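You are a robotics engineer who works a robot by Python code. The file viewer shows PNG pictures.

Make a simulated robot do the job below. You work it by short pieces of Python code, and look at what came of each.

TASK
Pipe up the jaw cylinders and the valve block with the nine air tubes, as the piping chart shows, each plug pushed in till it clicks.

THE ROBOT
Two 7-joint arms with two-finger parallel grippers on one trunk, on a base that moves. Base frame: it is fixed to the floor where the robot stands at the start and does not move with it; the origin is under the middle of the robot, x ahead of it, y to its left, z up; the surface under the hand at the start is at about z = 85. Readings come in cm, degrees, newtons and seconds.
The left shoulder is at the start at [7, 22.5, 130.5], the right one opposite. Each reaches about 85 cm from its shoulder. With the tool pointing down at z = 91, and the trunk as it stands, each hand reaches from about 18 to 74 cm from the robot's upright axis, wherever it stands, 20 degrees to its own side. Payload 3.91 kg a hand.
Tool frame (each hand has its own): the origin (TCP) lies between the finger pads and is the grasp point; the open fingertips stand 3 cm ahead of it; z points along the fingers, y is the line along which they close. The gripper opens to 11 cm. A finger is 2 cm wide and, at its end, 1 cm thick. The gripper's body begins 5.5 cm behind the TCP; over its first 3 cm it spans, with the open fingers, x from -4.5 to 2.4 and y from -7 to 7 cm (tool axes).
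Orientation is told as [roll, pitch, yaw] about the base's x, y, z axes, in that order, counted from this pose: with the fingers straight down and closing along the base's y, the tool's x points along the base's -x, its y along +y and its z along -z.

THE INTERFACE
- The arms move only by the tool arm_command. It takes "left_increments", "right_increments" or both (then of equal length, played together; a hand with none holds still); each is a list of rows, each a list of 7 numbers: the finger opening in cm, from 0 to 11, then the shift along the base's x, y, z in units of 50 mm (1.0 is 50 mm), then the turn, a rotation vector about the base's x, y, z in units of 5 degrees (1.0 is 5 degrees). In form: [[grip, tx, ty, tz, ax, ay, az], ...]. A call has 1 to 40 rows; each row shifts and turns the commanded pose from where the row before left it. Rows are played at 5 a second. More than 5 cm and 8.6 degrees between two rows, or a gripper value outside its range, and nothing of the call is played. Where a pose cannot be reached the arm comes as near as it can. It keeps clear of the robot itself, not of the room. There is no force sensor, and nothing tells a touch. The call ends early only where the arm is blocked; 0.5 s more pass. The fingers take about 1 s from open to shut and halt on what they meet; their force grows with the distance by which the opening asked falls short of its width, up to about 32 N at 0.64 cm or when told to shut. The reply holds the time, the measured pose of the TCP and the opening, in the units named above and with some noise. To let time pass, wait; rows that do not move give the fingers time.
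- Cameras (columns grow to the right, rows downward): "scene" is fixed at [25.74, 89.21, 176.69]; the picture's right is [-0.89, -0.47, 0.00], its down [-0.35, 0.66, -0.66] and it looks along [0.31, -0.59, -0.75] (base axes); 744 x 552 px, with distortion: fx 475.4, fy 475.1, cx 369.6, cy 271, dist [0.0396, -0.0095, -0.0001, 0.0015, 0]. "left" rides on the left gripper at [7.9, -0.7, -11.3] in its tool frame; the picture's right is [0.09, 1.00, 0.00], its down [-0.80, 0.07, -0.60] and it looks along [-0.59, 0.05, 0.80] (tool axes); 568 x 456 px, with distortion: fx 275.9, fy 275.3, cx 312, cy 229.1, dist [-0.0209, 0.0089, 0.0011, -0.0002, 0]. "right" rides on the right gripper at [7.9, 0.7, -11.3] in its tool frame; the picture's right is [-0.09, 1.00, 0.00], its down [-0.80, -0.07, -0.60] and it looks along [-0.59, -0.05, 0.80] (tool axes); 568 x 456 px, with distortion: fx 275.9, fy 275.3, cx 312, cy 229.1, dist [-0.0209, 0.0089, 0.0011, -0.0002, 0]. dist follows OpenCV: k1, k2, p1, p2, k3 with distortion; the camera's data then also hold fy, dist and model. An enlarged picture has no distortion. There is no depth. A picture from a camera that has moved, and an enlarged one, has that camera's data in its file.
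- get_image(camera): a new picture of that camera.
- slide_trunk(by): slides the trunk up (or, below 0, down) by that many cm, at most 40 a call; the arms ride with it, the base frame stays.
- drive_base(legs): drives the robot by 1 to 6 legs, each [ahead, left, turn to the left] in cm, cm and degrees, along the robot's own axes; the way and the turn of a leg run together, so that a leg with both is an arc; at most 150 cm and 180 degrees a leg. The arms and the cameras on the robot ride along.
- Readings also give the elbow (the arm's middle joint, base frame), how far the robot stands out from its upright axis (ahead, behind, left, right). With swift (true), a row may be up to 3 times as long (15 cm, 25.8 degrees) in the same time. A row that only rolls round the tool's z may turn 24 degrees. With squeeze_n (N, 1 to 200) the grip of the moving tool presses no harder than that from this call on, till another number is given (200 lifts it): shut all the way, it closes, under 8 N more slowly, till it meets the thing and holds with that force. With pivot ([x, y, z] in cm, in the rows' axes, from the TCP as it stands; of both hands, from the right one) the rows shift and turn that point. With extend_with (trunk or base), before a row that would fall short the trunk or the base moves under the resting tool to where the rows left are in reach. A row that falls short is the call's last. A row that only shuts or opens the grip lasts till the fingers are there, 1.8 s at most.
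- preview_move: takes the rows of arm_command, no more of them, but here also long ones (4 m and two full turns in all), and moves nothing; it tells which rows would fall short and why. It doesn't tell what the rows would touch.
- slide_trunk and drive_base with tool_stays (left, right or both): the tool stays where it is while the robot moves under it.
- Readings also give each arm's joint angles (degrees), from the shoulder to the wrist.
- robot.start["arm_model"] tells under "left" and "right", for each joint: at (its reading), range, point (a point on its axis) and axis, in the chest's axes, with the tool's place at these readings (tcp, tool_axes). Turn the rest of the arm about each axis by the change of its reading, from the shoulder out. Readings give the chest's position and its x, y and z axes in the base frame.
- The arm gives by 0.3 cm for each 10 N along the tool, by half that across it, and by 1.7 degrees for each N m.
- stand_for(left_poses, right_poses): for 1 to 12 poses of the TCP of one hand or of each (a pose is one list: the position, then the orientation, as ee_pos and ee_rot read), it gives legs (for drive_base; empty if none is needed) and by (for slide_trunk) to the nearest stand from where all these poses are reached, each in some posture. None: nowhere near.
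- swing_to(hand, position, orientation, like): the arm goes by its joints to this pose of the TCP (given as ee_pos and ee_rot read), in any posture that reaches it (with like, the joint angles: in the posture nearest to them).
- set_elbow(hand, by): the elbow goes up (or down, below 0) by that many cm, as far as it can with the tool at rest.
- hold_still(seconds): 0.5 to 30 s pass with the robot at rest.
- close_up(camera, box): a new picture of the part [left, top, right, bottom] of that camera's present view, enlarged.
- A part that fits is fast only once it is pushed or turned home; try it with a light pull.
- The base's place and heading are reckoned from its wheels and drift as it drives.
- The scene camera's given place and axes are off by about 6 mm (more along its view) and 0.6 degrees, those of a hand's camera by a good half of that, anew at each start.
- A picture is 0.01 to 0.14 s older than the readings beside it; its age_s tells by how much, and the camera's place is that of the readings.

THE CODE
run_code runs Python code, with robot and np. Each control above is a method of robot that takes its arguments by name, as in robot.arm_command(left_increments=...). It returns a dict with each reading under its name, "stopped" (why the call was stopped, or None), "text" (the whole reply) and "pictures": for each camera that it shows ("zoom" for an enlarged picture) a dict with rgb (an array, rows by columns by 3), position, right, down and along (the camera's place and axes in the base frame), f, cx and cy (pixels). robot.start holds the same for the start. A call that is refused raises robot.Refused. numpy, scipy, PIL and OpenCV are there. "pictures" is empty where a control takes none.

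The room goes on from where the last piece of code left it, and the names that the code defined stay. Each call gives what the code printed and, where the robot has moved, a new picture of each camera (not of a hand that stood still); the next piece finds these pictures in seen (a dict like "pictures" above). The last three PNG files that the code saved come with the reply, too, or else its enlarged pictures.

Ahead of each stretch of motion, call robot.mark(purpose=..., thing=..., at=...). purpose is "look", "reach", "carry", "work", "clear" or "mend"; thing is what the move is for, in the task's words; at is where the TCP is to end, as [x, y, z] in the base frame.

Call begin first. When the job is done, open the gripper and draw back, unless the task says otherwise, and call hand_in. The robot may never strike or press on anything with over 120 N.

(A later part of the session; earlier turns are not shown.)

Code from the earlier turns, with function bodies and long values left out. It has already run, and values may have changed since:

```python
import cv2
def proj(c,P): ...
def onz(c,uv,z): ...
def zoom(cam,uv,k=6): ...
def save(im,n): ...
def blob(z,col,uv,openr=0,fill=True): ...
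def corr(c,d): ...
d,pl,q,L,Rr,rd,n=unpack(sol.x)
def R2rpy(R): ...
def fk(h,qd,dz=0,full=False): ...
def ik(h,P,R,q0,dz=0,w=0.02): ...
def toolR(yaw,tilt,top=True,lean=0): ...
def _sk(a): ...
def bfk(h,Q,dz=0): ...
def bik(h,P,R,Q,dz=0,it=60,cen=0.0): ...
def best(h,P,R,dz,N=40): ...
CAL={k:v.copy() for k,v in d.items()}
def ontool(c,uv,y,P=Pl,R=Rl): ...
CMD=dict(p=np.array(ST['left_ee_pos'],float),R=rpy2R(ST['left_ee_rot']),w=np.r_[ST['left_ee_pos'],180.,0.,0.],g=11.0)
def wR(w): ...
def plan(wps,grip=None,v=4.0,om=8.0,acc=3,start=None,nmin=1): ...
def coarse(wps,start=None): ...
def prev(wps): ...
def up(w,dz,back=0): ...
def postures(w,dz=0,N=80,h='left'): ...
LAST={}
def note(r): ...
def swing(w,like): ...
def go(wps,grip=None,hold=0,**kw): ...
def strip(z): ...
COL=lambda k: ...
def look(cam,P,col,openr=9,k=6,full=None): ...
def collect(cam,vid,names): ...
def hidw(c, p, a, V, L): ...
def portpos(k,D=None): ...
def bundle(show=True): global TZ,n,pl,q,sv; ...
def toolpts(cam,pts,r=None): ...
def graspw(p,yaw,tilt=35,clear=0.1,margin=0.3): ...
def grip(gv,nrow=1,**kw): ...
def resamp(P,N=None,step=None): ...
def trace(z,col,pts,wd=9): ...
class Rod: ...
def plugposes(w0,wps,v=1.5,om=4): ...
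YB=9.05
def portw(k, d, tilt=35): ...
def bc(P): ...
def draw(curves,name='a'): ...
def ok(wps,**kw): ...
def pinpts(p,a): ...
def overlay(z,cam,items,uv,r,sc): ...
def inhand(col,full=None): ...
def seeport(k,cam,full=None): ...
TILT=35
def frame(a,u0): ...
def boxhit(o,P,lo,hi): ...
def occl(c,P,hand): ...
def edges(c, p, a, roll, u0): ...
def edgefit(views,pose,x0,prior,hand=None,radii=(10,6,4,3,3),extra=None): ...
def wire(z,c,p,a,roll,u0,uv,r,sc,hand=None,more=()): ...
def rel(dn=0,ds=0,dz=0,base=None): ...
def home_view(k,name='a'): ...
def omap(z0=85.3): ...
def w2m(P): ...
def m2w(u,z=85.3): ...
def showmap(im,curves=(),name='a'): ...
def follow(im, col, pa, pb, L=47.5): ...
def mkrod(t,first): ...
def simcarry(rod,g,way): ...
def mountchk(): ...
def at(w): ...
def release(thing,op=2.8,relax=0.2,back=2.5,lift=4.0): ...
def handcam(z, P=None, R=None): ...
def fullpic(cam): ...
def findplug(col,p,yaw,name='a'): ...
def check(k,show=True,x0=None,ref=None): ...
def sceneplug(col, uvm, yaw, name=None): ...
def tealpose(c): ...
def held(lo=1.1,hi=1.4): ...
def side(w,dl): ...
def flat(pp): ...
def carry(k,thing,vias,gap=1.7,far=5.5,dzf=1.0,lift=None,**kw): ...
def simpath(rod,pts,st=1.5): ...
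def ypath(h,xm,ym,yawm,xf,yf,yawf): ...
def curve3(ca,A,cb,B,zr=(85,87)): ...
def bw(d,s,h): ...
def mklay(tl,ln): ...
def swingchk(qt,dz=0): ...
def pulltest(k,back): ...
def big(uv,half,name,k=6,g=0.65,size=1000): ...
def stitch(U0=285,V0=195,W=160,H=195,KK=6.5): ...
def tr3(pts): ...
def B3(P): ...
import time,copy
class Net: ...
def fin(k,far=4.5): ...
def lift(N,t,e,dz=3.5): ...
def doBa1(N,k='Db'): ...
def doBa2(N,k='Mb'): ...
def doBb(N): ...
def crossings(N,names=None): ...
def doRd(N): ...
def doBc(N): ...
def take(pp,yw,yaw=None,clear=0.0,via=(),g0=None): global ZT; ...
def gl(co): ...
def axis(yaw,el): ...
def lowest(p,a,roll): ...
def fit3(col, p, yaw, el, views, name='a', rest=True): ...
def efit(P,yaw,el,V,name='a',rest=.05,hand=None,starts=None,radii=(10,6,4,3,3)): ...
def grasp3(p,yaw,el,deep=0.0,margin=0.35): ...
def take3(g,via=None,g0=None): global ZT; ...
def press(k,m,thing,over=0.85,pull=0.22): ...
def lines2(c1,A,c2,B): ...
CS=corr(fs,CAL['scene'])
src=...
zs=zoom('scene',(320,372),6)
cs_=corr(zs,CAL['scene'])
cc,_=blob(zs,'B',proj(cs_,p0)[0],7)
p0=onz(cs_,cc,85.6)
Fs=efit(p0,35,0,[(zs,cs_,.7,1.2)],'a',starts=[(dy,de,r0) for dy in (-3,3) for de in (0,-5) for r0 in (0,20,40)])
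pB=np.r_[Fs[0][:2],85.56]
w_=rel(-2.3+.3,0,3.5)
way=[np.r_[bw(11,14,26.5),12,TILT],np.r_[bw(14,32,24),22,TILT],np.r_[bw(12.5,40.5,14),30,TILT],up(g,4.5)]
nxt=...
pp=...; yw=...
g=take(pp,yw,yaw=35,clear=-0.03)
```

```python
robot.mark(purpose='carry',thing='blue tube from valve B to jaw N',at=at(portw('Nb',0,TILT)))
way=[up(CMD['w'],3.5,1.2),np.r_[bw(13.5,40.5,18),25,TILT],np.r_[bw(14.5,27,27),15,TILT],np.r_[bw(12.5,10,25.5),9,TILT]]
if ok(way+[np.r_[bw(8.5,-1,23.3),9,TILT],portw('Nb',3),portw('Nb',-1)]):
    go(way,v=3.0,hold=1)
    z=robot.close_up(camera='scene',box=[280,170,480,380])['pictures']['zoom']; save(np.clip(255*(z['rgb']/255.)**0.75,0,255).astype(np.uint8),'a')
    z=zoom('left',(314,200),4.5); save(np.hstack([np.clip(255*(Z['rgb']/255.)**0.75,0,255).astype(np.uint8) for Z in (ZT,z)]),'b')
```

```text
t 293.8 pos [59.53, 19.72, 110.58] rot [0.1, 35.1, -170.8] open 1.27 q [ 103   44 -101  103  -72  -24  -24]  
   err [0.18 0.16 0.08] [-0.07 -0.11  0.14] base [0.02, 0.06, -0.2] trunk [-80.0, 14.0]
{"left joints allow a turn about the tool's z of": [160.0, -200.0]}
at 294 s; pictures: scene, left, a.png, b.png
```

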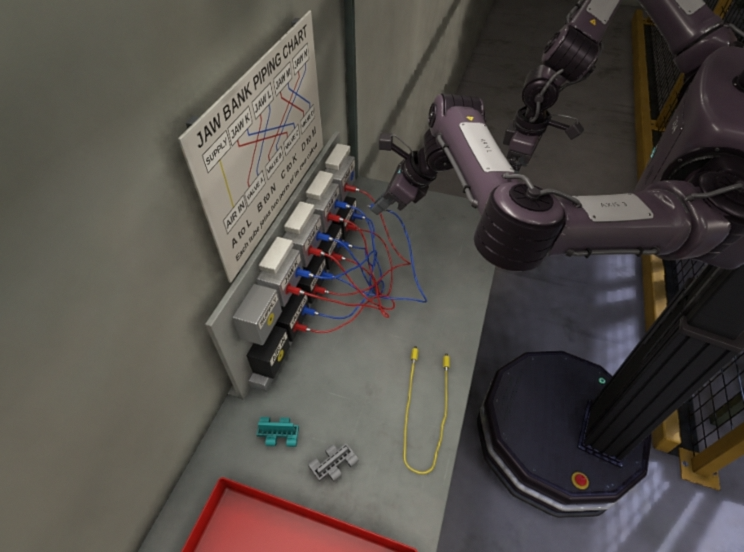

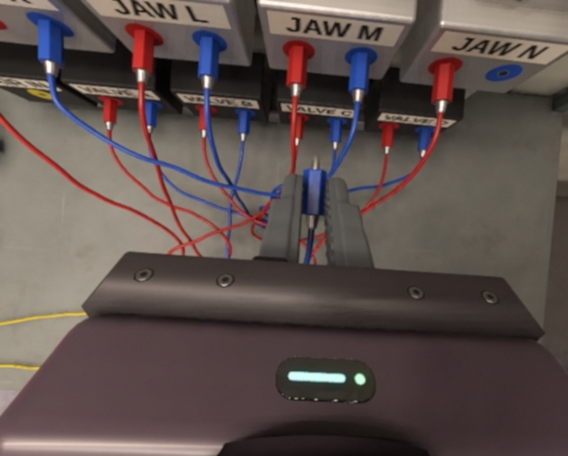

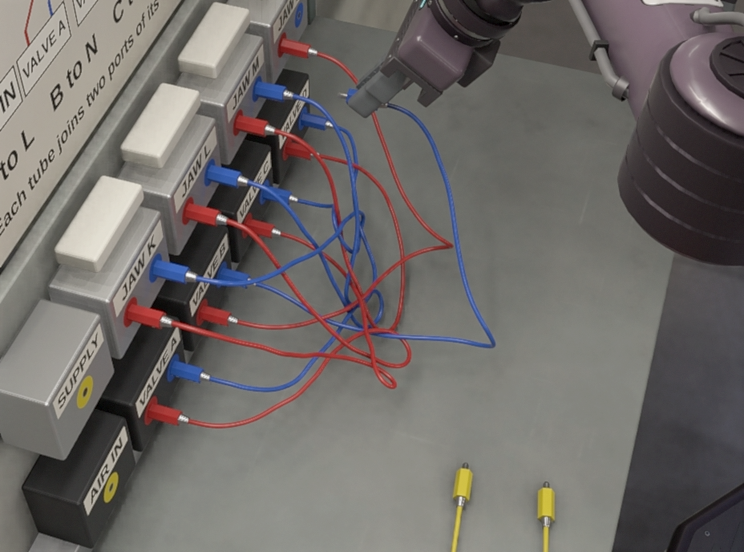

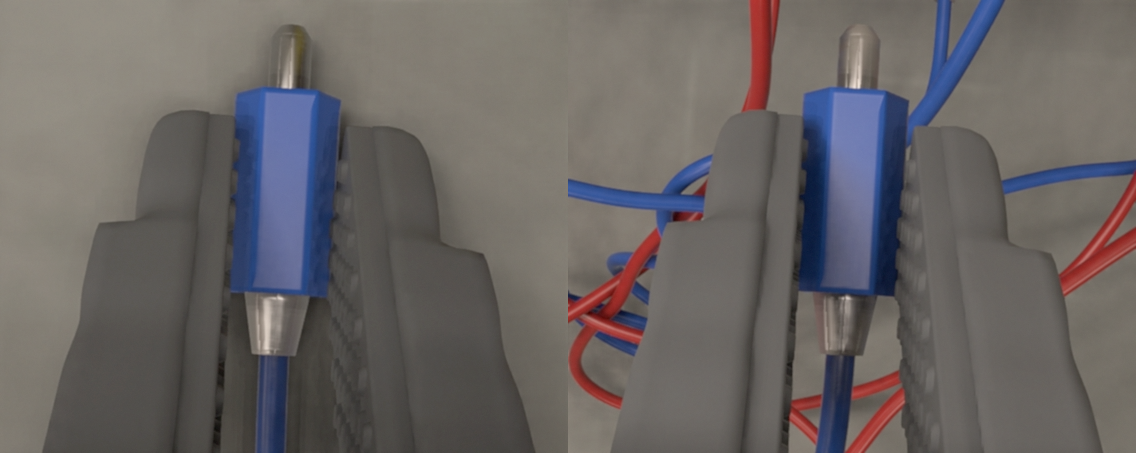

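```python
go([np.r_[bw(9.8,0.5,24),YB,TILT],portw('Nb',3.8)+[0,0,.45,0,0],portw('Nb',1.8)],v=2.4,hold=1)
m=check('Nb')
```

```text
t 296.9 pos [69.4, 7.16, 106.5] rot [0.1, 35.1, -170.9] open 1.26 q [  96   13 -102   66  -65  -22  -30]  
   err [0.11 0.04 0.01] [-0.07 -0.11 -0.01] base [0.02, 0.06, -0.2] trunk [-80.0, 14.0]
{"left joints allow a turn about the tool's z of": [170.0, -360.0]}
hand shift [0.2  0.13] scene port px [-0.1 -0.6]
in hand [fwd,left,up,yaw,pitch,roll] [ 0.05 -0.05  0.09  0.55  2.34 -2.13] alts [(0.18, -38), (-0.12, -34), (0.18, -39), (-0.37, -22)]
tip-port [n,s,z] [-0.65  0.1   0.13] shoulder gap 1.55 axis yaw,el 0.6 2.3
at 297 s; pictures: scene, left, a.png
```

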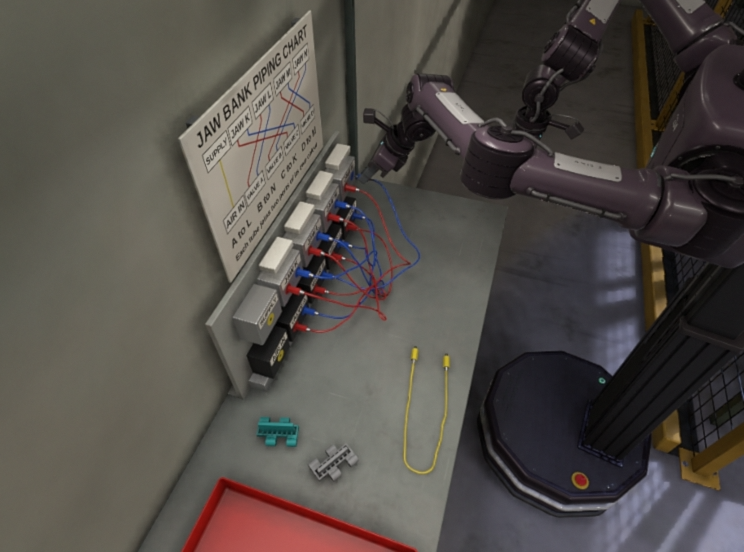

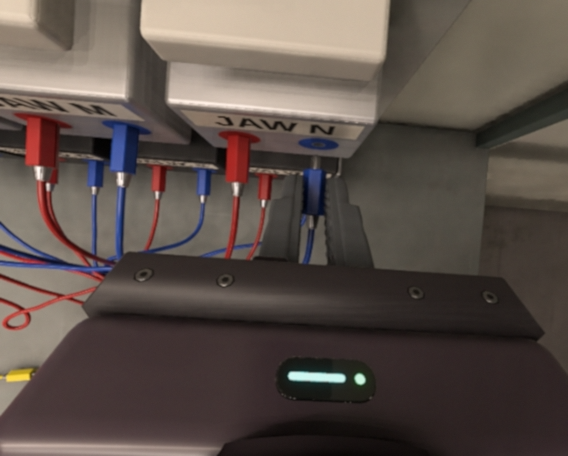

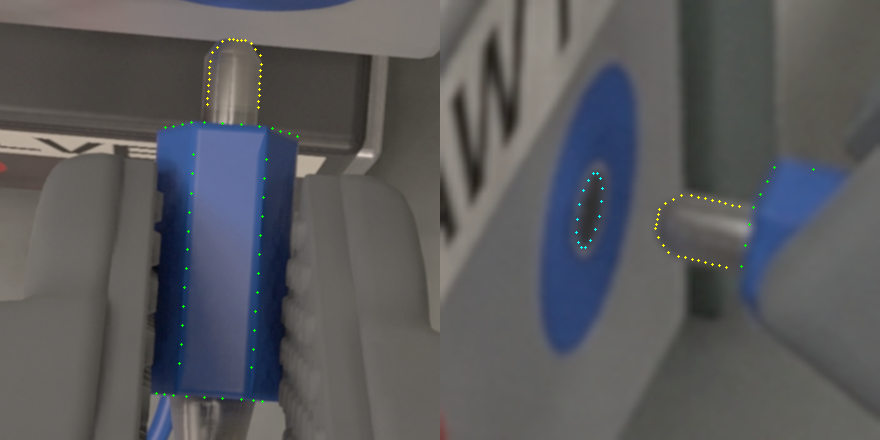

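```python
m['e'][2]=0.11
print(press('Nb',m,'blue plug into jaw N'))
```

```text
t 298.8 pos [71.13, 7.54, 106.45] rot [-0.3, 34.2, -171.2] open 1.26 q [  95   10 -103   58  -63  -18  -35]  
   err [-0.55  0.14  0.07] [ 0.12  0.83 -0.08] base [0.0, 0.06, -0.2] trunk [-80.0, 14.0]
{"left joints allow a turn about the tool's z of": [160.0, -360.0]}
lag under push 0.67 chest x 0.2
t 299.7 pos [71.08, 7.54, 106.4] rot [0.0, 35.3, -171.0] open 1.26 q [  95   12 -103   61  -63  -20  -33]  
   err [0.46 0.31 0.02] [ 0.05 -0.3  -0.05] base [0.06, 0.06, -0.2] trunk [-80.0, 14.0]
{"left joints allow a turn about the tool's z of": [170.0, -360.0]}
lag under pull -0.35 chest x 0.72
True
at 300 s; pictures: scene, left, a.png
```

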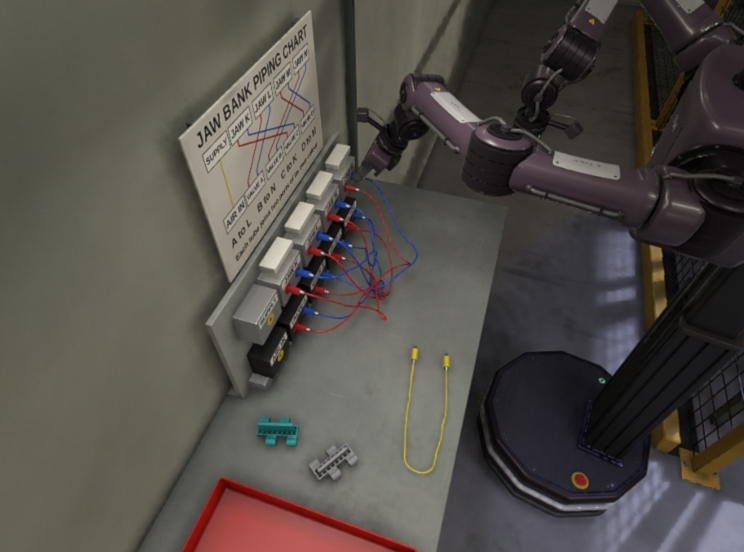

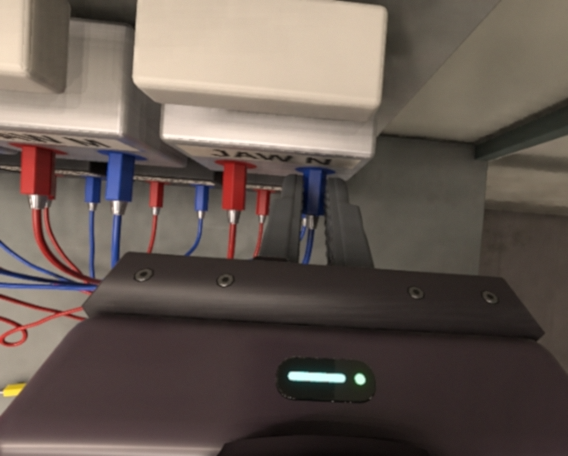

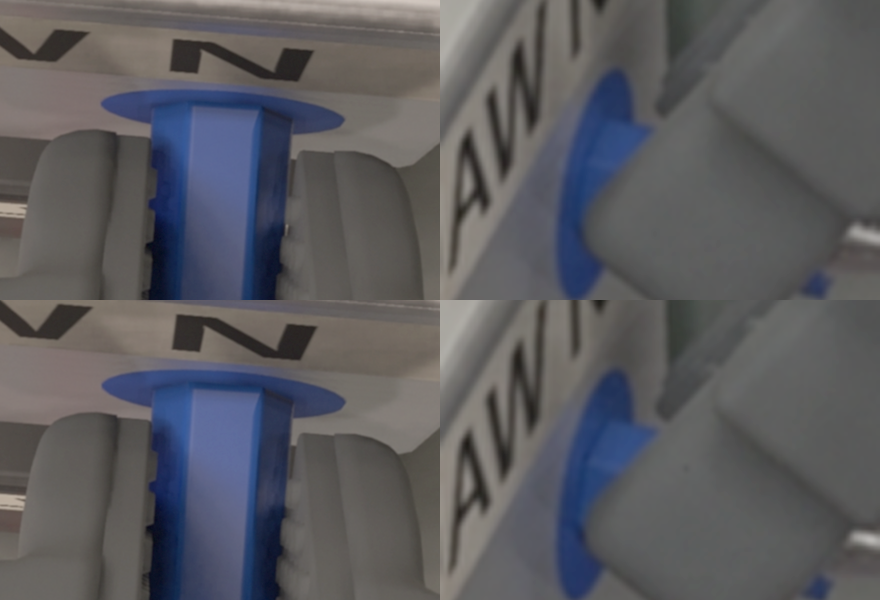

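```python
OM=omap(); showmap(OM,name='a')
pY1,yY1=sceneplug('Y',(43,36.3),-70); pY2,yY2=sceneplug('Y',(36.2,35),-70)
print([k for k in vars(Rod) if not k.startswith('__')])
```

```text
scene plug [43.   36.6  85.56] -73.0 cost 1.1 d,s [-25.968  29.392]
scene plug [36.08 35.14 85.56] -69.6 cost 1.2 d,s [-33.033  29.039]
['setp', 'kin', 'energy', 'step', 'follow', 'free']
at 300 s; pictures: a.png
```

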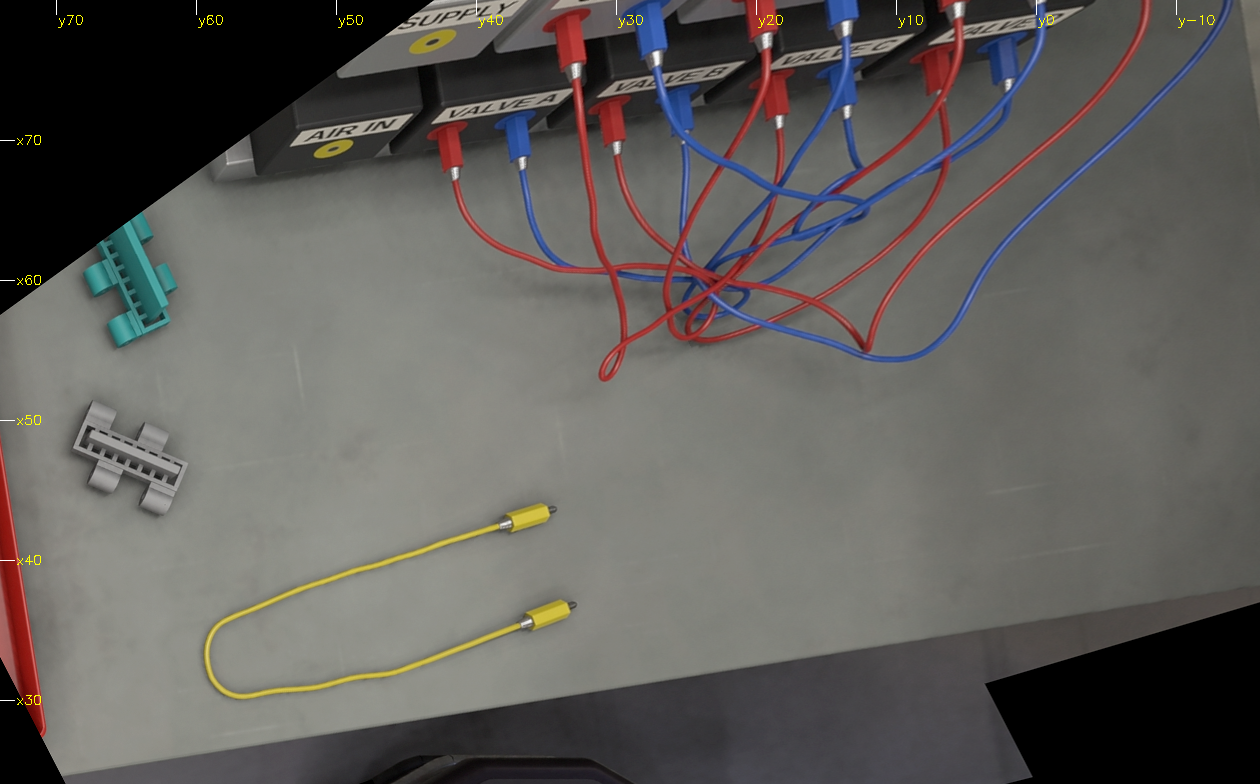

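```python
px=[(505,523),(450,541),(400,557),(350,573),(300,590),(250,610),(222,622),(209,640),(207,660),(213,682),(228,693),(245,697),(290,690),(340,681),(390,673),(440,656),(490,637),(525,624)]
CY=np.array([[80-r/14,74-c_/14,85.3] for c_,r in px]); CY=resamp(CY,60)
def ydraw(rods,name):
    im=OM.copy()
    for r_,col in rods:
        U=np.c_[(74-r_.X[:,1])*14,(80-r_.X[:,0])*14].astype(np.int32); cv2.polylines(im,[U],False,col,2); cv2.line(im,tuple(U[-3]),tuple(U[-1]),col,8)
    save(im[100:,:800],name)
def ysim(first,vias,l3,mu,far=4.3):
    A,B=((pY1,yY1),(pY2,yY2)) if first==1 else ((pY2,yY2),(pY1,yY1)); C=CY if first==1 else CY[::-1]
    rod=Rod(A,C,B,l3,10,mu); g=graspw(A[0],A[1]); r_=copy.deepcopy(rod); r_.follow([(r_.p,g[3])]*2); dm=99; ym=0
    for ps in plugposes(g,[up(g,3)]+vias+[up(portw('AIR',far),.5),portw('AIR',0)]):
        r_.follow([ps]); dm=min(dm,np.hypot(r_.X[:,0]-47,r_.X[:,1]-64).min())
    a=r_.X[-1]-r_.X[-3]; print(first,l3,mu,'other plug',np.round(r_.X[-2],1),'yaw',round(np.degrees(np.arctan2(a[1],a[0]))),'dsh',np.round(B3(r_.X[-2])[0],1),'min dist grey',round(dm,1)); return r_
t0=time.time()
v1=[np.r_[50,42,93.5,-38,TILT]]; v2=[np.r_[48,41,95,-38,TILT]]
R1=[ysim(1,v1,l3,mu) for l3,mu in ((830,.8),(2000,.5))]; R2=[ysim(2,v2,l3,mu) for l3,mu in ((830,.8),(2000,.5))]
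ydraw([(R1[0],(0,255,0)),(R1[1],(0,160,0)),(R2[0],(255,0,255)),(R2[1],(160,0,160))],'a'); print(time.time()-t0)
```

```text
1 830 0.8 other plug [35.7 34.7 85.5] yaw -85 dsh [33.5 28.6  0.5] min dist grey 6.5
1 2000 0.5 other plug [36.1 33.8 85.5] yaw -100 dsh [33.3 27.7  0.5] min dist grey 6.3
2 830 0.8 other plug [42.8 36.2 85.5] yaw -112 dsh [26.3 29.1  0.5] min dist grey 5.8
2 2000 0.5 other plug [45.5 36.3 85.5] yaw -113 dsh [23.5 28.7  0.5] min dist grey 5.4
5.0149781703948975
at 300 s; pictures: a.png
```

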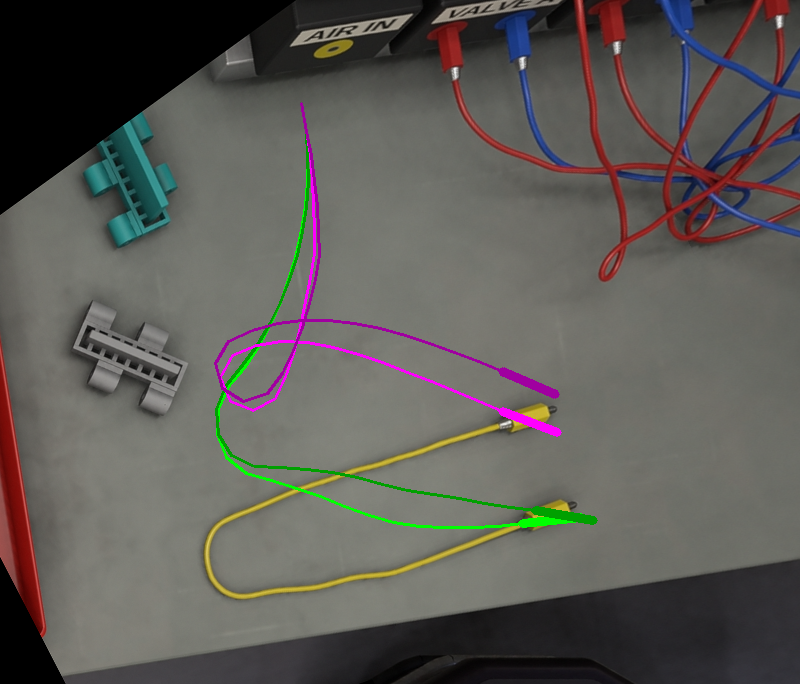

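```python
g=graspw(pY1,-68,TILT,0.0,0.35); w_=rel(-2.3+.3,0,3.5)
way=[np.r_[bw(15,9,26),-10,TILT],np.r_[bw(24,26,19),-52,TILT],up(g,4.5)]
nxt=[g,up(g,3.5),np.r_[50,42.5,95.5,-35,TILT],up(portw('AIR',4.3),.5),portw('AIR',-1)]
if ok([w_]+way+[g]) and ok([w_]+way+nxt):
    release('blue plug in jaw N',op=2.8,relax=0.3,back=2.3,lift=3.5)
    robot.mark(purpose='reach',thing='plug of the yellow tube',at=at(g))
    go(way,grip=3.0,hold=1)
    pp,yw,cost=findplug('Y',pY1,yY1); pp=flat(pp); print(pp)
```

```text
t 301.6 pos [68.84, 7.24, 109.9] rot [0.2, 34.9, -170.8] open 2.86 q [  99   14 -102   68  -68  -20  -28]  
   err [0.2  0.33 0.02] [-0.18  0.07  0.04] base [0.02, 0.06, -0.2] trunk [-80.0, 14.0]
{"left joints allow a turn about the tool's z of": [170.0, -360.0]}
t 305.7 pos [42.59, 38.3, 92.53] rot [0.3, 35.0, 112.1] open 3.05 q [  82   86 -111   96  -41   26 -144]  
   err [ 0.18  0.23 -0.  ] [-0.09  0.23 -0.07] base [0.02, 0.06, -0.2] trunk [-80.0, 14.0]
{"left joints allow a turn about the tool's z of": [30.0, -310.0]}
plug [42.81 36.35 85.39] yaw -73.1 moved [-0.19 -0.24 -0.17] cost 1.9
[42.816 36.37  85.56 ]
at 306 s; pictures: scene, left, a.png
```

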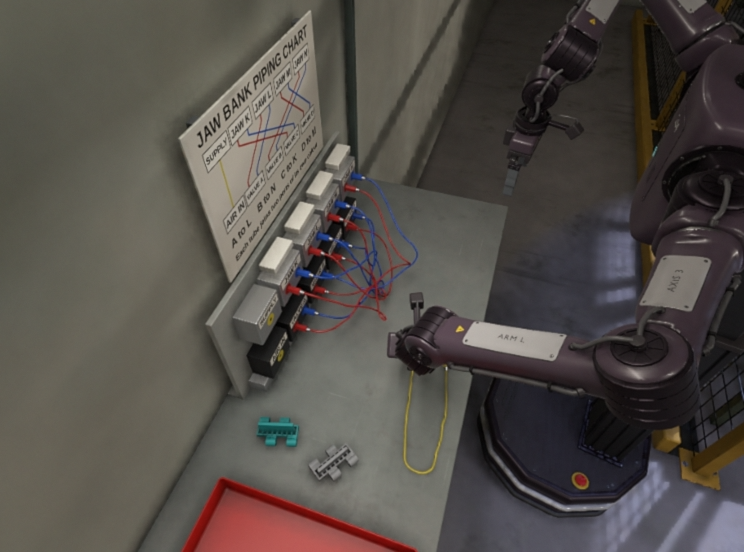

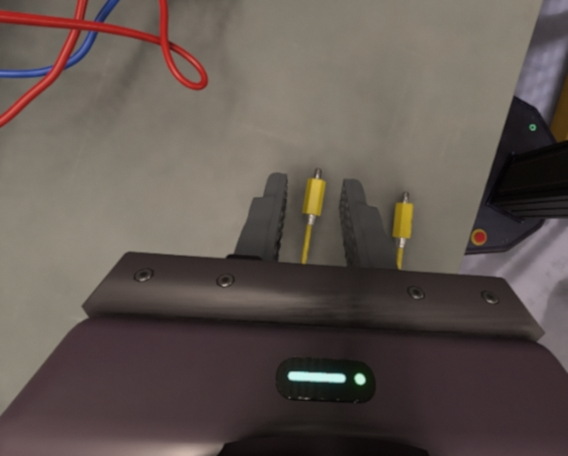

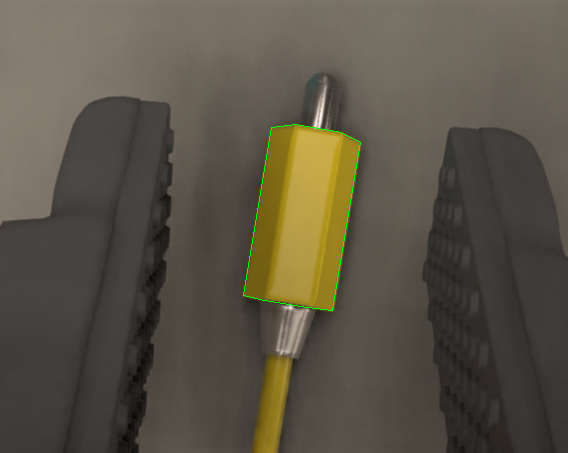

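```python
g=take(pp,yw,yaw=-70,clear=0.0); Z1=ZT
if held(1.05):
    m=carry('AIR','yellow tube to AIR IN',[np.r_[50,42,95.5,-35,TILT]],gap=1.8,far=4.3,dzf=0.5,lift=up(CMD['w'],3.5,-1.0),v=2.8)
    z=zoom('left',(314,200),4.5); save(np.hstack([np.clip(255*(Z['rgb']/255.)**0.75,0,255).astype(np.uint8) for Z in (Z1,z)]),'b')
```

```text
t 307.5 pos [42.51, 37.99, 87.98] rot [0.1, 35.2, 109.9] open 1.28 q [  76   80 -114   90  -34   27 -146]  
   err [ 0.22  0.12 -0.05] [-0.22  0.01 -0.16] base [0.02, 0.06, -0.2] trunk [-80.2, 13.8]
{"left joints allow a turn about the tool's z of": [30.0, -320.0]}
t 310.9 pos [62.31, 52.34, 93.49] rot [0.1, 35.2, -171.2] open 1.27 q [  77   65 -102   67  -31   -4  -78]  
   err [0.15 0.41 0.02] [-0.05 -0.21 -0.31] base [0.02, 0.06, -0.2] trunk [-80.2, 13.8]
{"left joints allow a turn about the tool's z of": [110.0, -360.0]}
hand shift [0.32 0.27] scene port px [-0. -0.]
in hand [fwd,left,up,yaw,pitch,roll] [-0.13 -0.09  0.18  1.09  0.79 -7.05] alts [(0.23, -30), (0.21, -32), (0.35, -32), (-0.28, -27)]
tip-port [n,s,z] [-0.71  0.22  0.16] shoulder gap 1.61 axis yaw,el 1.1 0.8
at 311 s; pictures: scene, left, a.png, b.png
```

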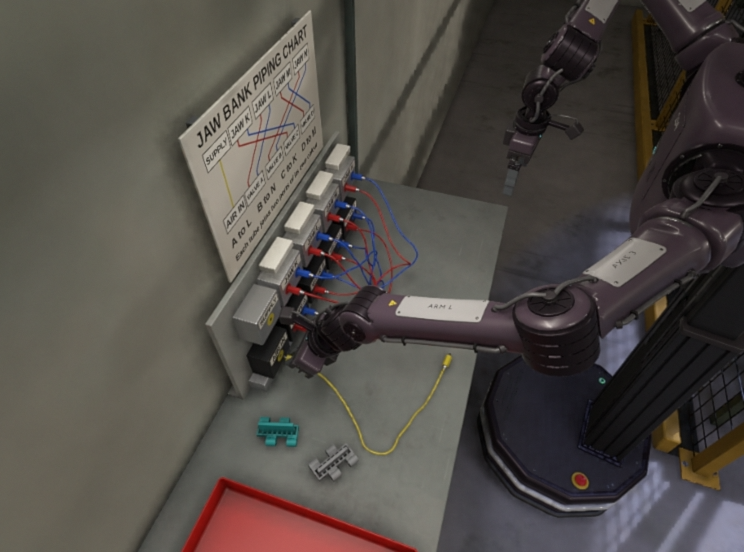

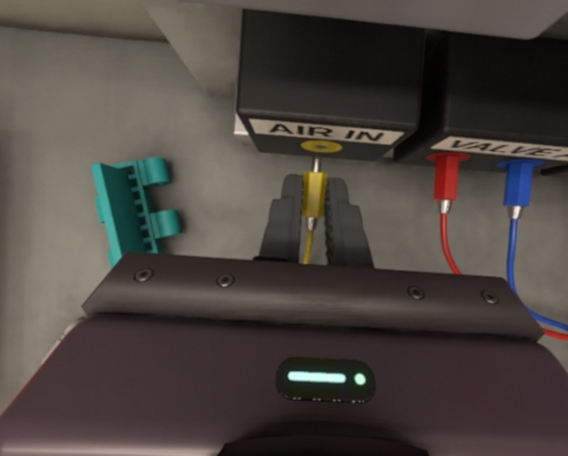

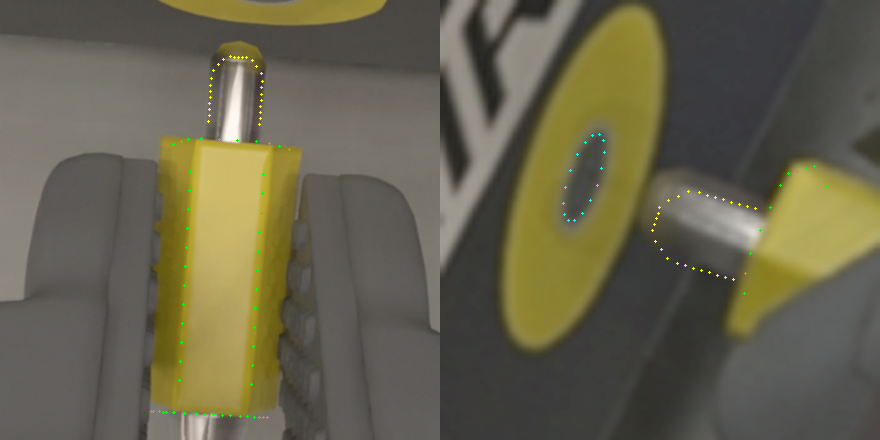

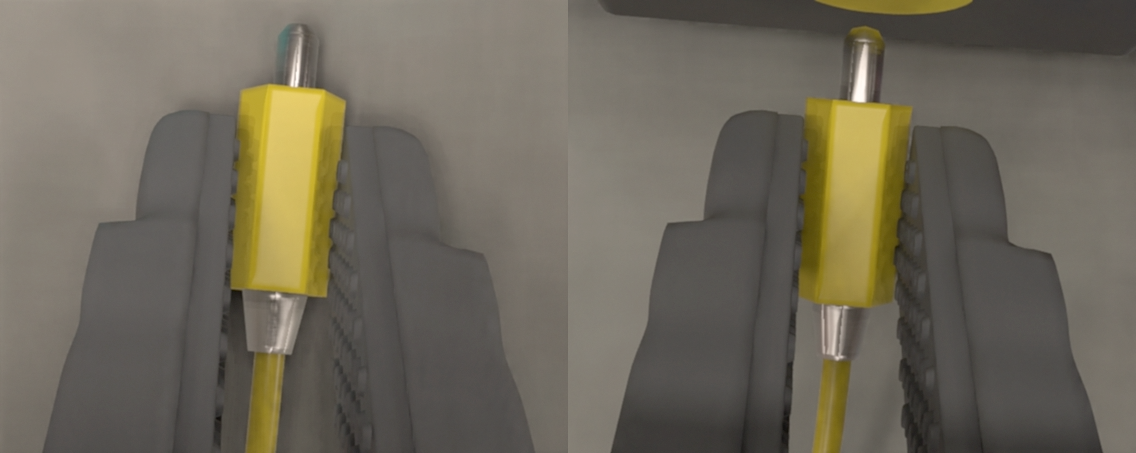

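```python
src=src.replace("x[4]/3","x[4]/PSD"); PSD=30; exec(src)
for p_ in (8,13,18):
    m=check('AIR',x0=np.array([-0.02,-0.03,0.03+.012*p_,0,p_,-3]),show=False)
m=check('AIR',x0=np.array([-0.02,-0.03,0.18,0,13,-3]))
```

```text
hand shift [0.32 0.27] scene port px [-0. -0.]
in hand [fwd,left,up,yaw,pitch,roll] [-0.04 -0.04  0.06 -0.32 10.75 -3.81] alts [(0.47, -36)]
tip-port [n,s,z] [-0.66  0.22  0.42] shoulder gap 1.54 axis yaw,el -0.3 10.8
hand shift [0.32 0.27] scene port px [ 0.1 -0.1]
in hand [fwd,left,up,yaw,pitch,roll] [-0.04 -0.04  0.06 -0.27 10.83 -4.02] alts [(0.47, -36)]
tip-port [n,s,z] [-0.65  0.22  0.42] shoulder gap 1.54 axis yaw,el -0.3 10.8
hand shift [0.32 0.27] scene port px [-0.  0.]
in hand [fwd,left,up,yaw,pitch,roll] [-0.04 -0.04  0.08 -0.37 11.06 -3.62] alts [(0.5, -38)]
tip-port [n,s,z] [-0.66  0.22  0.45] shoulder gap 1.54 axis yaw,el -0.4 11.1
hand shift [0.32 0.27] scene port px [ 0.1 -0. ]
in hand [fwd,left,up,yaw,pitch,roll] [-0.04 -0.04  0.06 -0.27 10.78 -4.  ] alts [(0.47, -37)]
tip-port [n,s,z] [-0.65  0.22  0.42] shoulder gap 1.54 axis yaw,el -0.3 10.8
at 311 s; pictures: a.png
```

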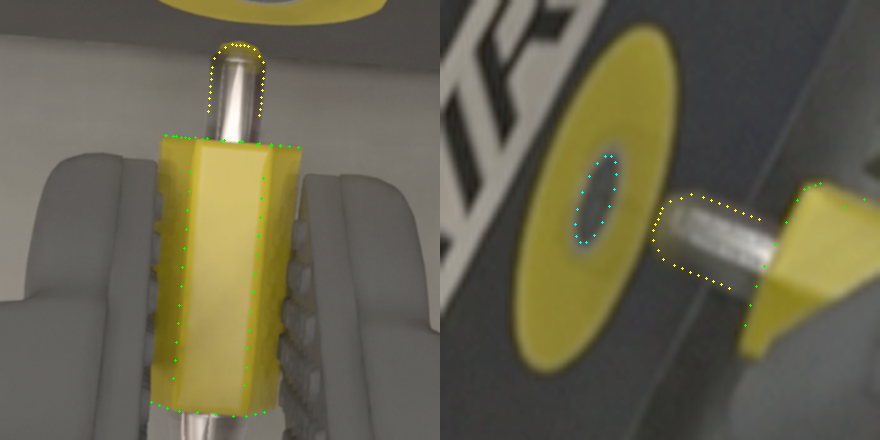

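```python
robot.mark(purpose='work',thing='yellow plug into AIR IN',at=at(rel(1.54,-.22,.08)))
w0=CMD['w'].copy(); W_=[(0.25,-.22,-.45),(0.55,-.22,-.45),(0.85,-.22,-.42),(1.05,-.22,-.35),(1.18,-.22,-.13),(1.28,-.22,.08),(1.28,-.22,.08)]
pr=np.zeros(3); rows=[]
for dn_,ds_,dz_ in W_:
    cu_=dn_*n+ds_*sv+[0,0,dz_]; rows.append([0.]+[float(x) for x in (cu_-pr)/5]+[0.,0,0]); pr=cu_
r=robot.arm_command(left_increments=rows); w=rel(*W_[-1],w0); CMD.update(w=w,p=w[:3].copy()); note(r); print('chest',r['chest position'])
home_view('AIR','b')
m=check('AIR',x0=np.array([0.0,-0.03,0.0,0,2,-3]))
```

```text
t 312.3 pos [63.32, 52.22, 92.99] rot [0.0, 34.1, -171.4] open 1.27 q [  77   62 -102   63  -32   -2  -78]  
   err [-0.14  0.31 -0.56] [-0.14  0.89 -0.45] base [0.01, 0.06, -0.2] trunk [-80.2, 13.8]
{"left joints allow a turn about the tool's z of": [110.0, -360.0]}
chest [0.57, 0.37, 131.09]
hand shift [-0.18  0.27] scene port px [-0.2 -0.1]
in hand [fwd,left,up,yaw,pitch,roll] [-0.03  0.02 -0.22 -0.26  6.93  1.83] alts [(0.04, -18)]
tip-port [n,s,z] [0.16 0.06 0.07] shoulder gap 0.73 axis yaw,el -0.3 6.9
at 312 s; pictures: scene, left, b.png, a.png
```

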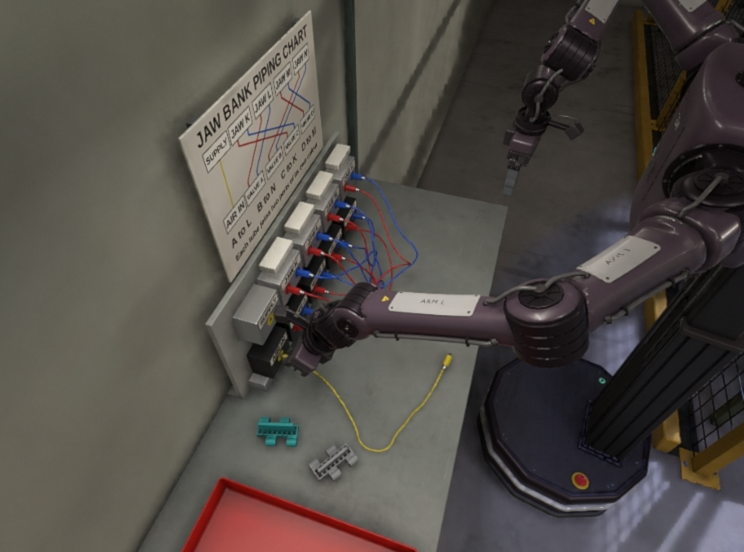

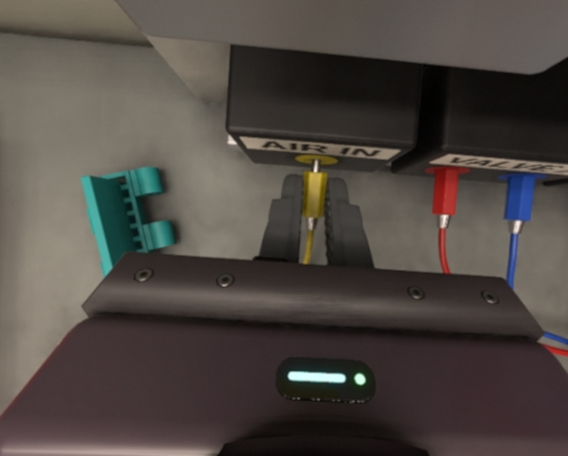

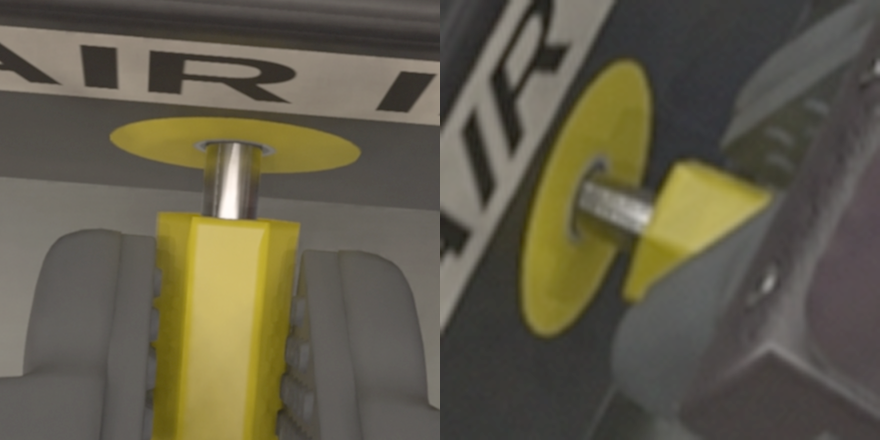

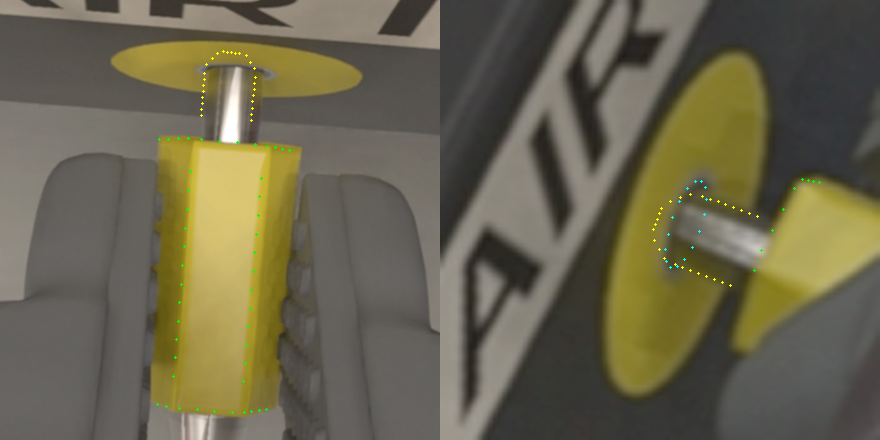

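```python
r=robot.arm_command(left_increments=[[0.,0,0,0,0,0,0]]*3,squeeze_n=10); note(r); print('chest',r['chest position'])
home_view('AIR','b')
m=check('AIR',x0=np.array([0.0,-0.03,0.0,0,2,-3]))
```

```text
t 313.1 pos [63.38, 52.18, 93.15] rot [0.3, 34.2, -170.6] open 1.31 q [  77   62 -102   63  -32   -2  -77]  
   err [-0.08  0.27 -0.4 ] [-0.37  0.75  0.18] base [0.02, 0.06, -0.2] trunk [-80.2, 13.8]
{"left joints allow a turn about the tool's z of": [110.0, -360.0]}
chest [0.52, 0.35, 131.1]
hand shift [-0.14  0.28] scene port px [-0.5  0. ]
in hand [fwd,left,up,yaw,pitch,roll] [-0.05 -0.03 -0.21 -0.24  5.43 -2.78] alts [(-0.0, -25)]
tip-port [n,s,z] [0.18 0.02 0.03] shoulder gap 0.72 axis yaw,el -0.2 5.4
at 313 s; pictures: scene, b.png, a.png
```

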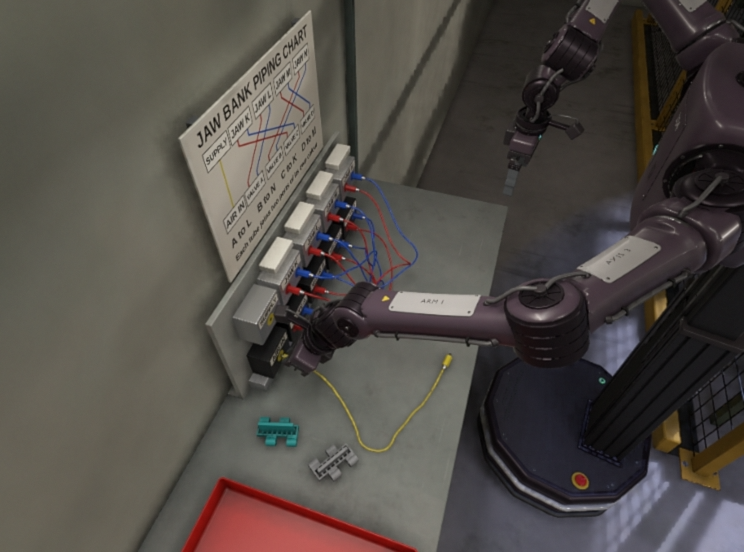

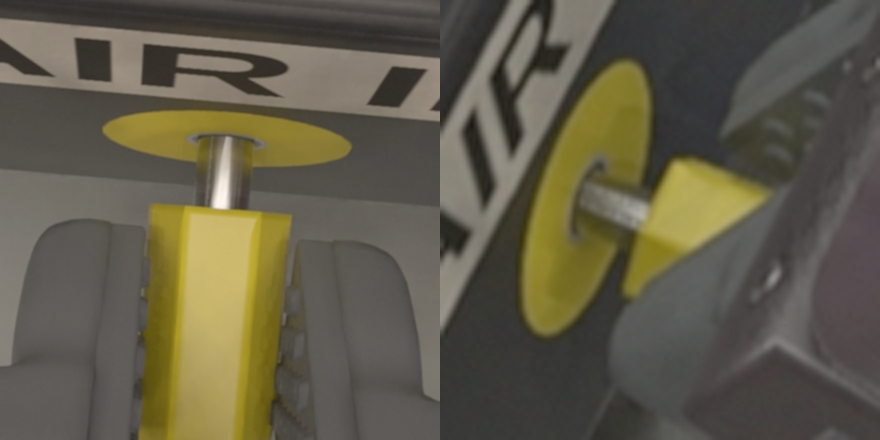

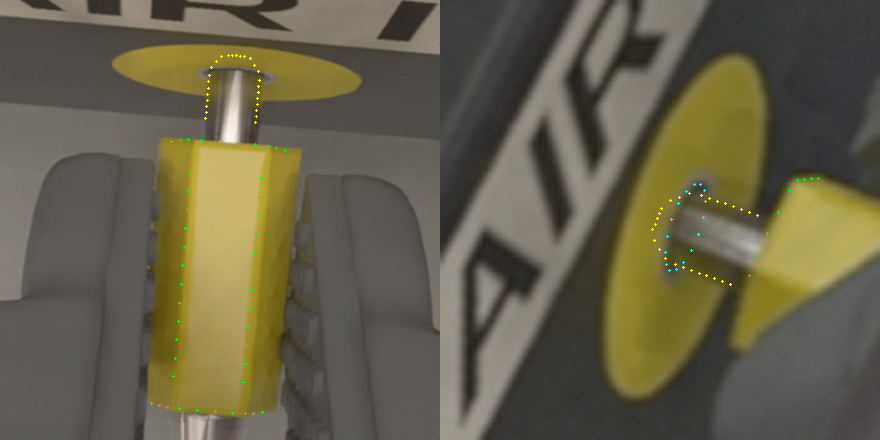

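```python
robot.mark(purpose='mend',thing='tilted yellow plug at AIR IN',at=at(rel(-.1,-.03,-.42)))
go([rel(-.1,-.03,-.42)],v=0.25,acc=1,hold=1); print('chest',LAST['chest position'])
home_view('AIR','b')
m=check('AIR',x0=np.array([-0.04,-0.04,0.06,0,9,-3]))
```

```text
t 313.7 pos [63.37, 52.18, 93.12] rot [0.3, 34.7, -170.7] open 1.31 q [  76   62 -102   63  -31   -3  -77]  
   err [ 0.    0.31 -0.01] [-0.29  0.26  0.08] base [0.02, 0.06, -0.2] trunk [-80.2, 13.8]
{"left joints allow a turn about the tool's z of": [110.0, -360.0]}
chest [0.4, 0.27, 130.96]
hand shift [0.06 0.31] scene port px [-0.4 -0.1]
in hand [fwd,left,up,yaw,pitch,roll] [-0.05 -0.04  0.04  0.15 10.39 -5.44] alts [(0.44, -28)]
tip-port [n,s,z] [0.26 0.02 0.05] shoulder gap 0.63 axis yaw,el 0.1 10.4
at 314 s; pictures: scene, b.png, a.png
```

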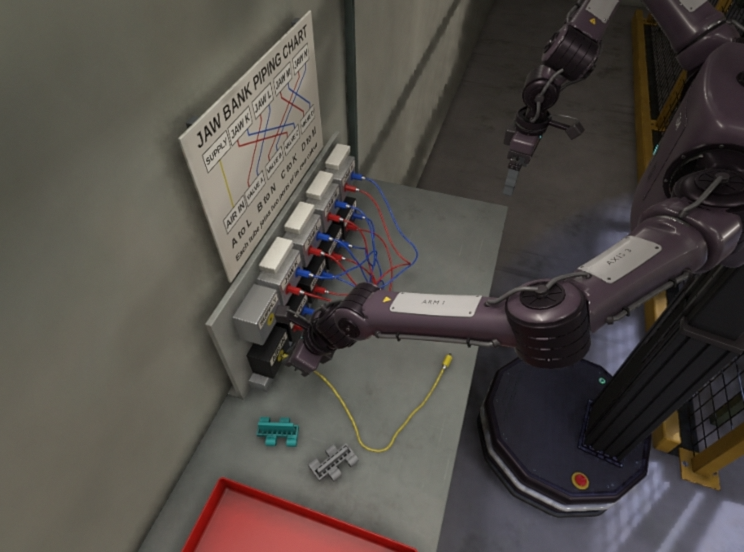

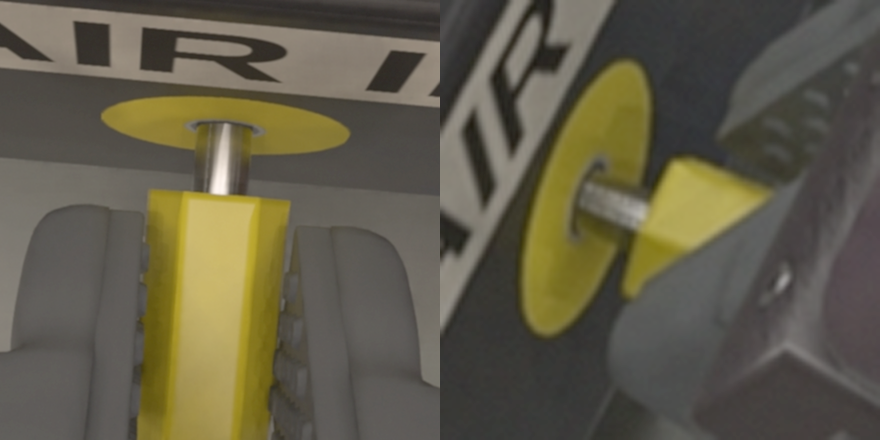

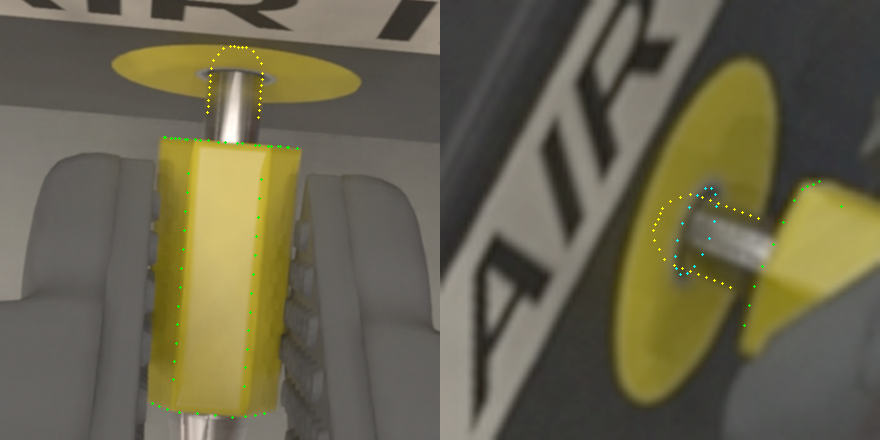

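```python
w0=CMD['w'].copy(); W_=[(-.12,0,0),(-.12,0,.0),(-.12,0,.15),(-.12,0,.3),(-.12,0,.45),(-.12,0,.55),(-.12,0,.55),(-.12,0,.55)]
def steps(W_,**kw):
    w0=CMD['w'].copy(); pr=np.zeros(3); rows=[]
    for dn_,ds_,dz_ in W_:
        cu_=dn_*n+ds_*sv+[0,0,dz_]; rows.append([0.]+[float(x) for x in (cu_-pr)/5]+[0.,0,0]); pr=cu_
    r=robot.arm_command(left_increments=rows,**kw); w=rel(*W_[-1],w0); CMD.update(w=w,p=w[:3].copy()); note(r); print('chest',r['chest position'])
robot.mark(purpose='mend',thing='tilted yellow plug at AIR IN',at=at(rel(*W_[-1])))
steps(W_,squeeze_n=3)
home_view('AIR','b')
m=check('AIR',x0=np.array([0.0,-0.04,-0.02,0,3,-3]))
```

```text
t 315.4 pos [63.4, 52.06, 93.61] rot [0.1, 34.7, -170.7] open 1.33 q [  77   63 -102   64  -32   -3  -77]  
   err [ 0.15  0.21 -0.07] [-0.13  0.28  0.19] base [0.02, 0.06, -0.2] trunk [-80.2, 13.8]
{"left joints allow a turn about the tool's z of": [110.0, -360.0]}
chest [0.42, 0.32, 131.16]
PORT FIT POOR 52.46531598297136 [0.162 0.305 0.   ]
hand shift [0. 0.] scene port px [-0.6 -0.1]
in hand [fwd,left,up,yaw,pitch,roll] [-0.06 -0.05  0.    0.84  6.13 -6.26] alts [(0.24, -22)]
tip-port [n,s,z] [ 0.09 -0.27  0.4 ] shoulder gap 0.81 axis yaw,el 0.8 6.1
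at 315 s; pictures: scene, left, b.png, a.png
```

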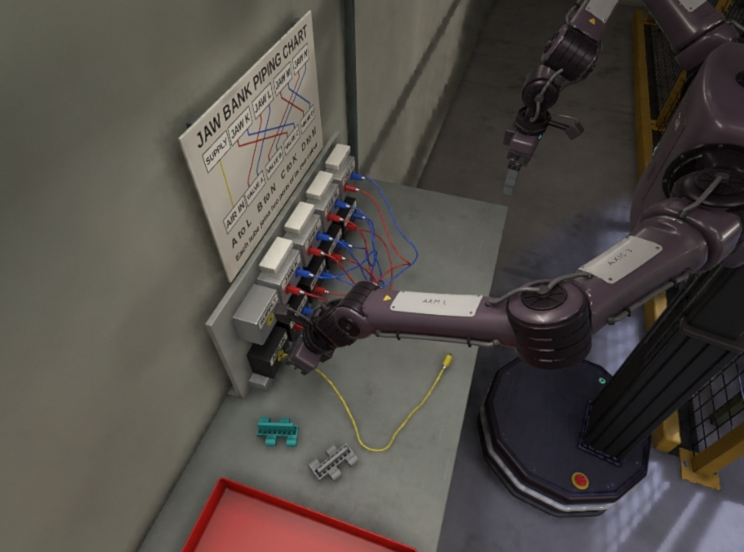

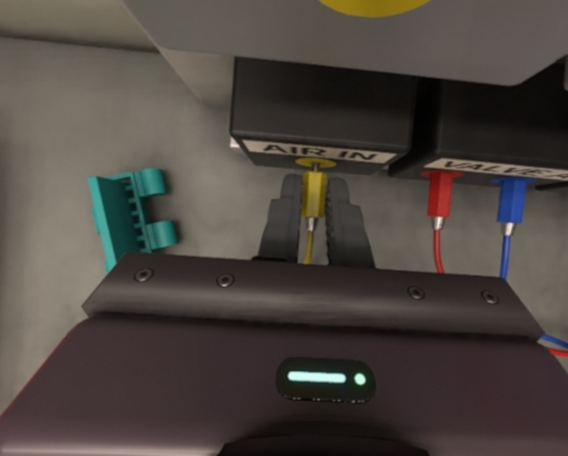

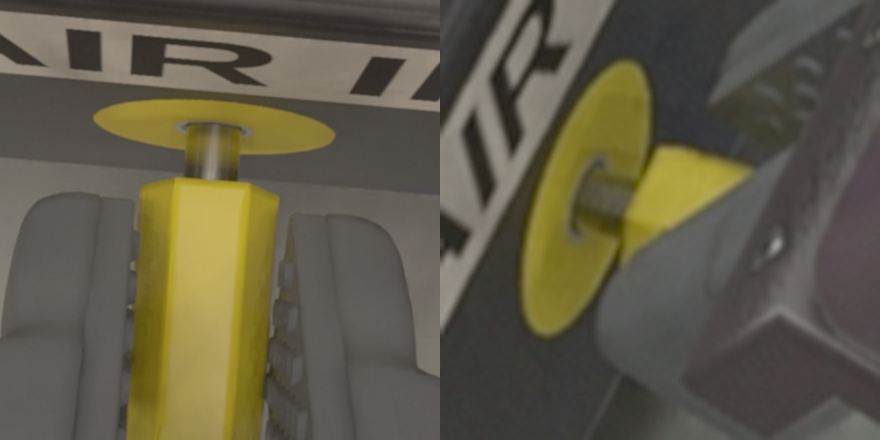

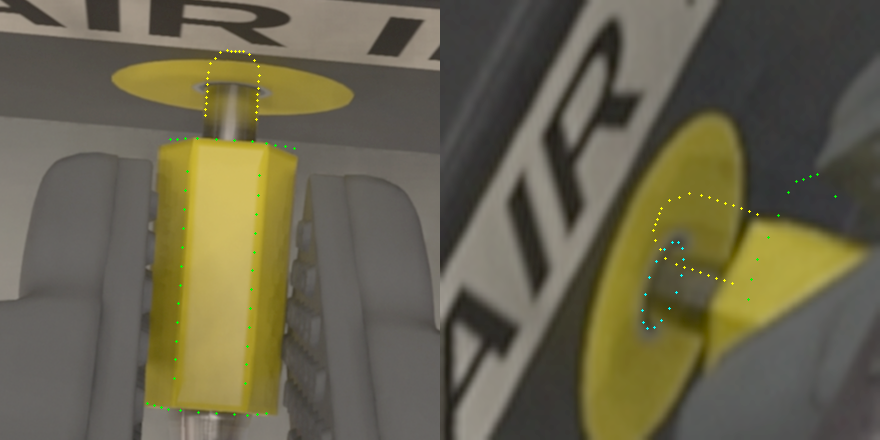

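```python
exec(src.replace("s.cost>25","s.cost>80").replace("def check","def check2"))
for p_,u_ in ((-2,-.15),(1,-.2),(-4,-.05)):
    m=check2('AIR',x0=np.array([-0.1,-0.02,u_,0,p_,-4]))
```

```text
hand shift [0.21 0.28] scene port px [-0.4 -0.2]
in hand [fwd,left,up,yaw,pitch,roll] [-0.08 -0.04 -0.17  0.12  0.84 -4.31] alts [(-0.14, -27)]
tip-port [n,s,z] [ 0.29 -0.    0.02] shoulder gap 0.61 axis yaw,el 0.1 0.8
hand shift [0.19 0.26] scene port px [-0.4 -0.2]
in hand [fwd,left,up,yaw,pitch,roll] [-0.07 -0.04 -0.19  0.14  0.54 -4.12] alts [(-0.16, -29)]
tip-port [n,s,z] [ 0.28 -0.02 -0.  ] shoulder gap 0.62 axis yaw,el 0.1 0.5
hand shift [0.21 0.28] scene port px [-0.5 -0.2]
in hand [fwd,left,up,yaw,pitch,roll] [-0.08 -0.04 -0.17  0.09  0.77 -4.2 ] alts [(-0.14, -27)]
tip-port [n,s,z] [ 0.29 -0.01  0.02] shoulder gap 0.61 axis yaw,el 0.1 0.8
at 315 s; pictures: a.png
```

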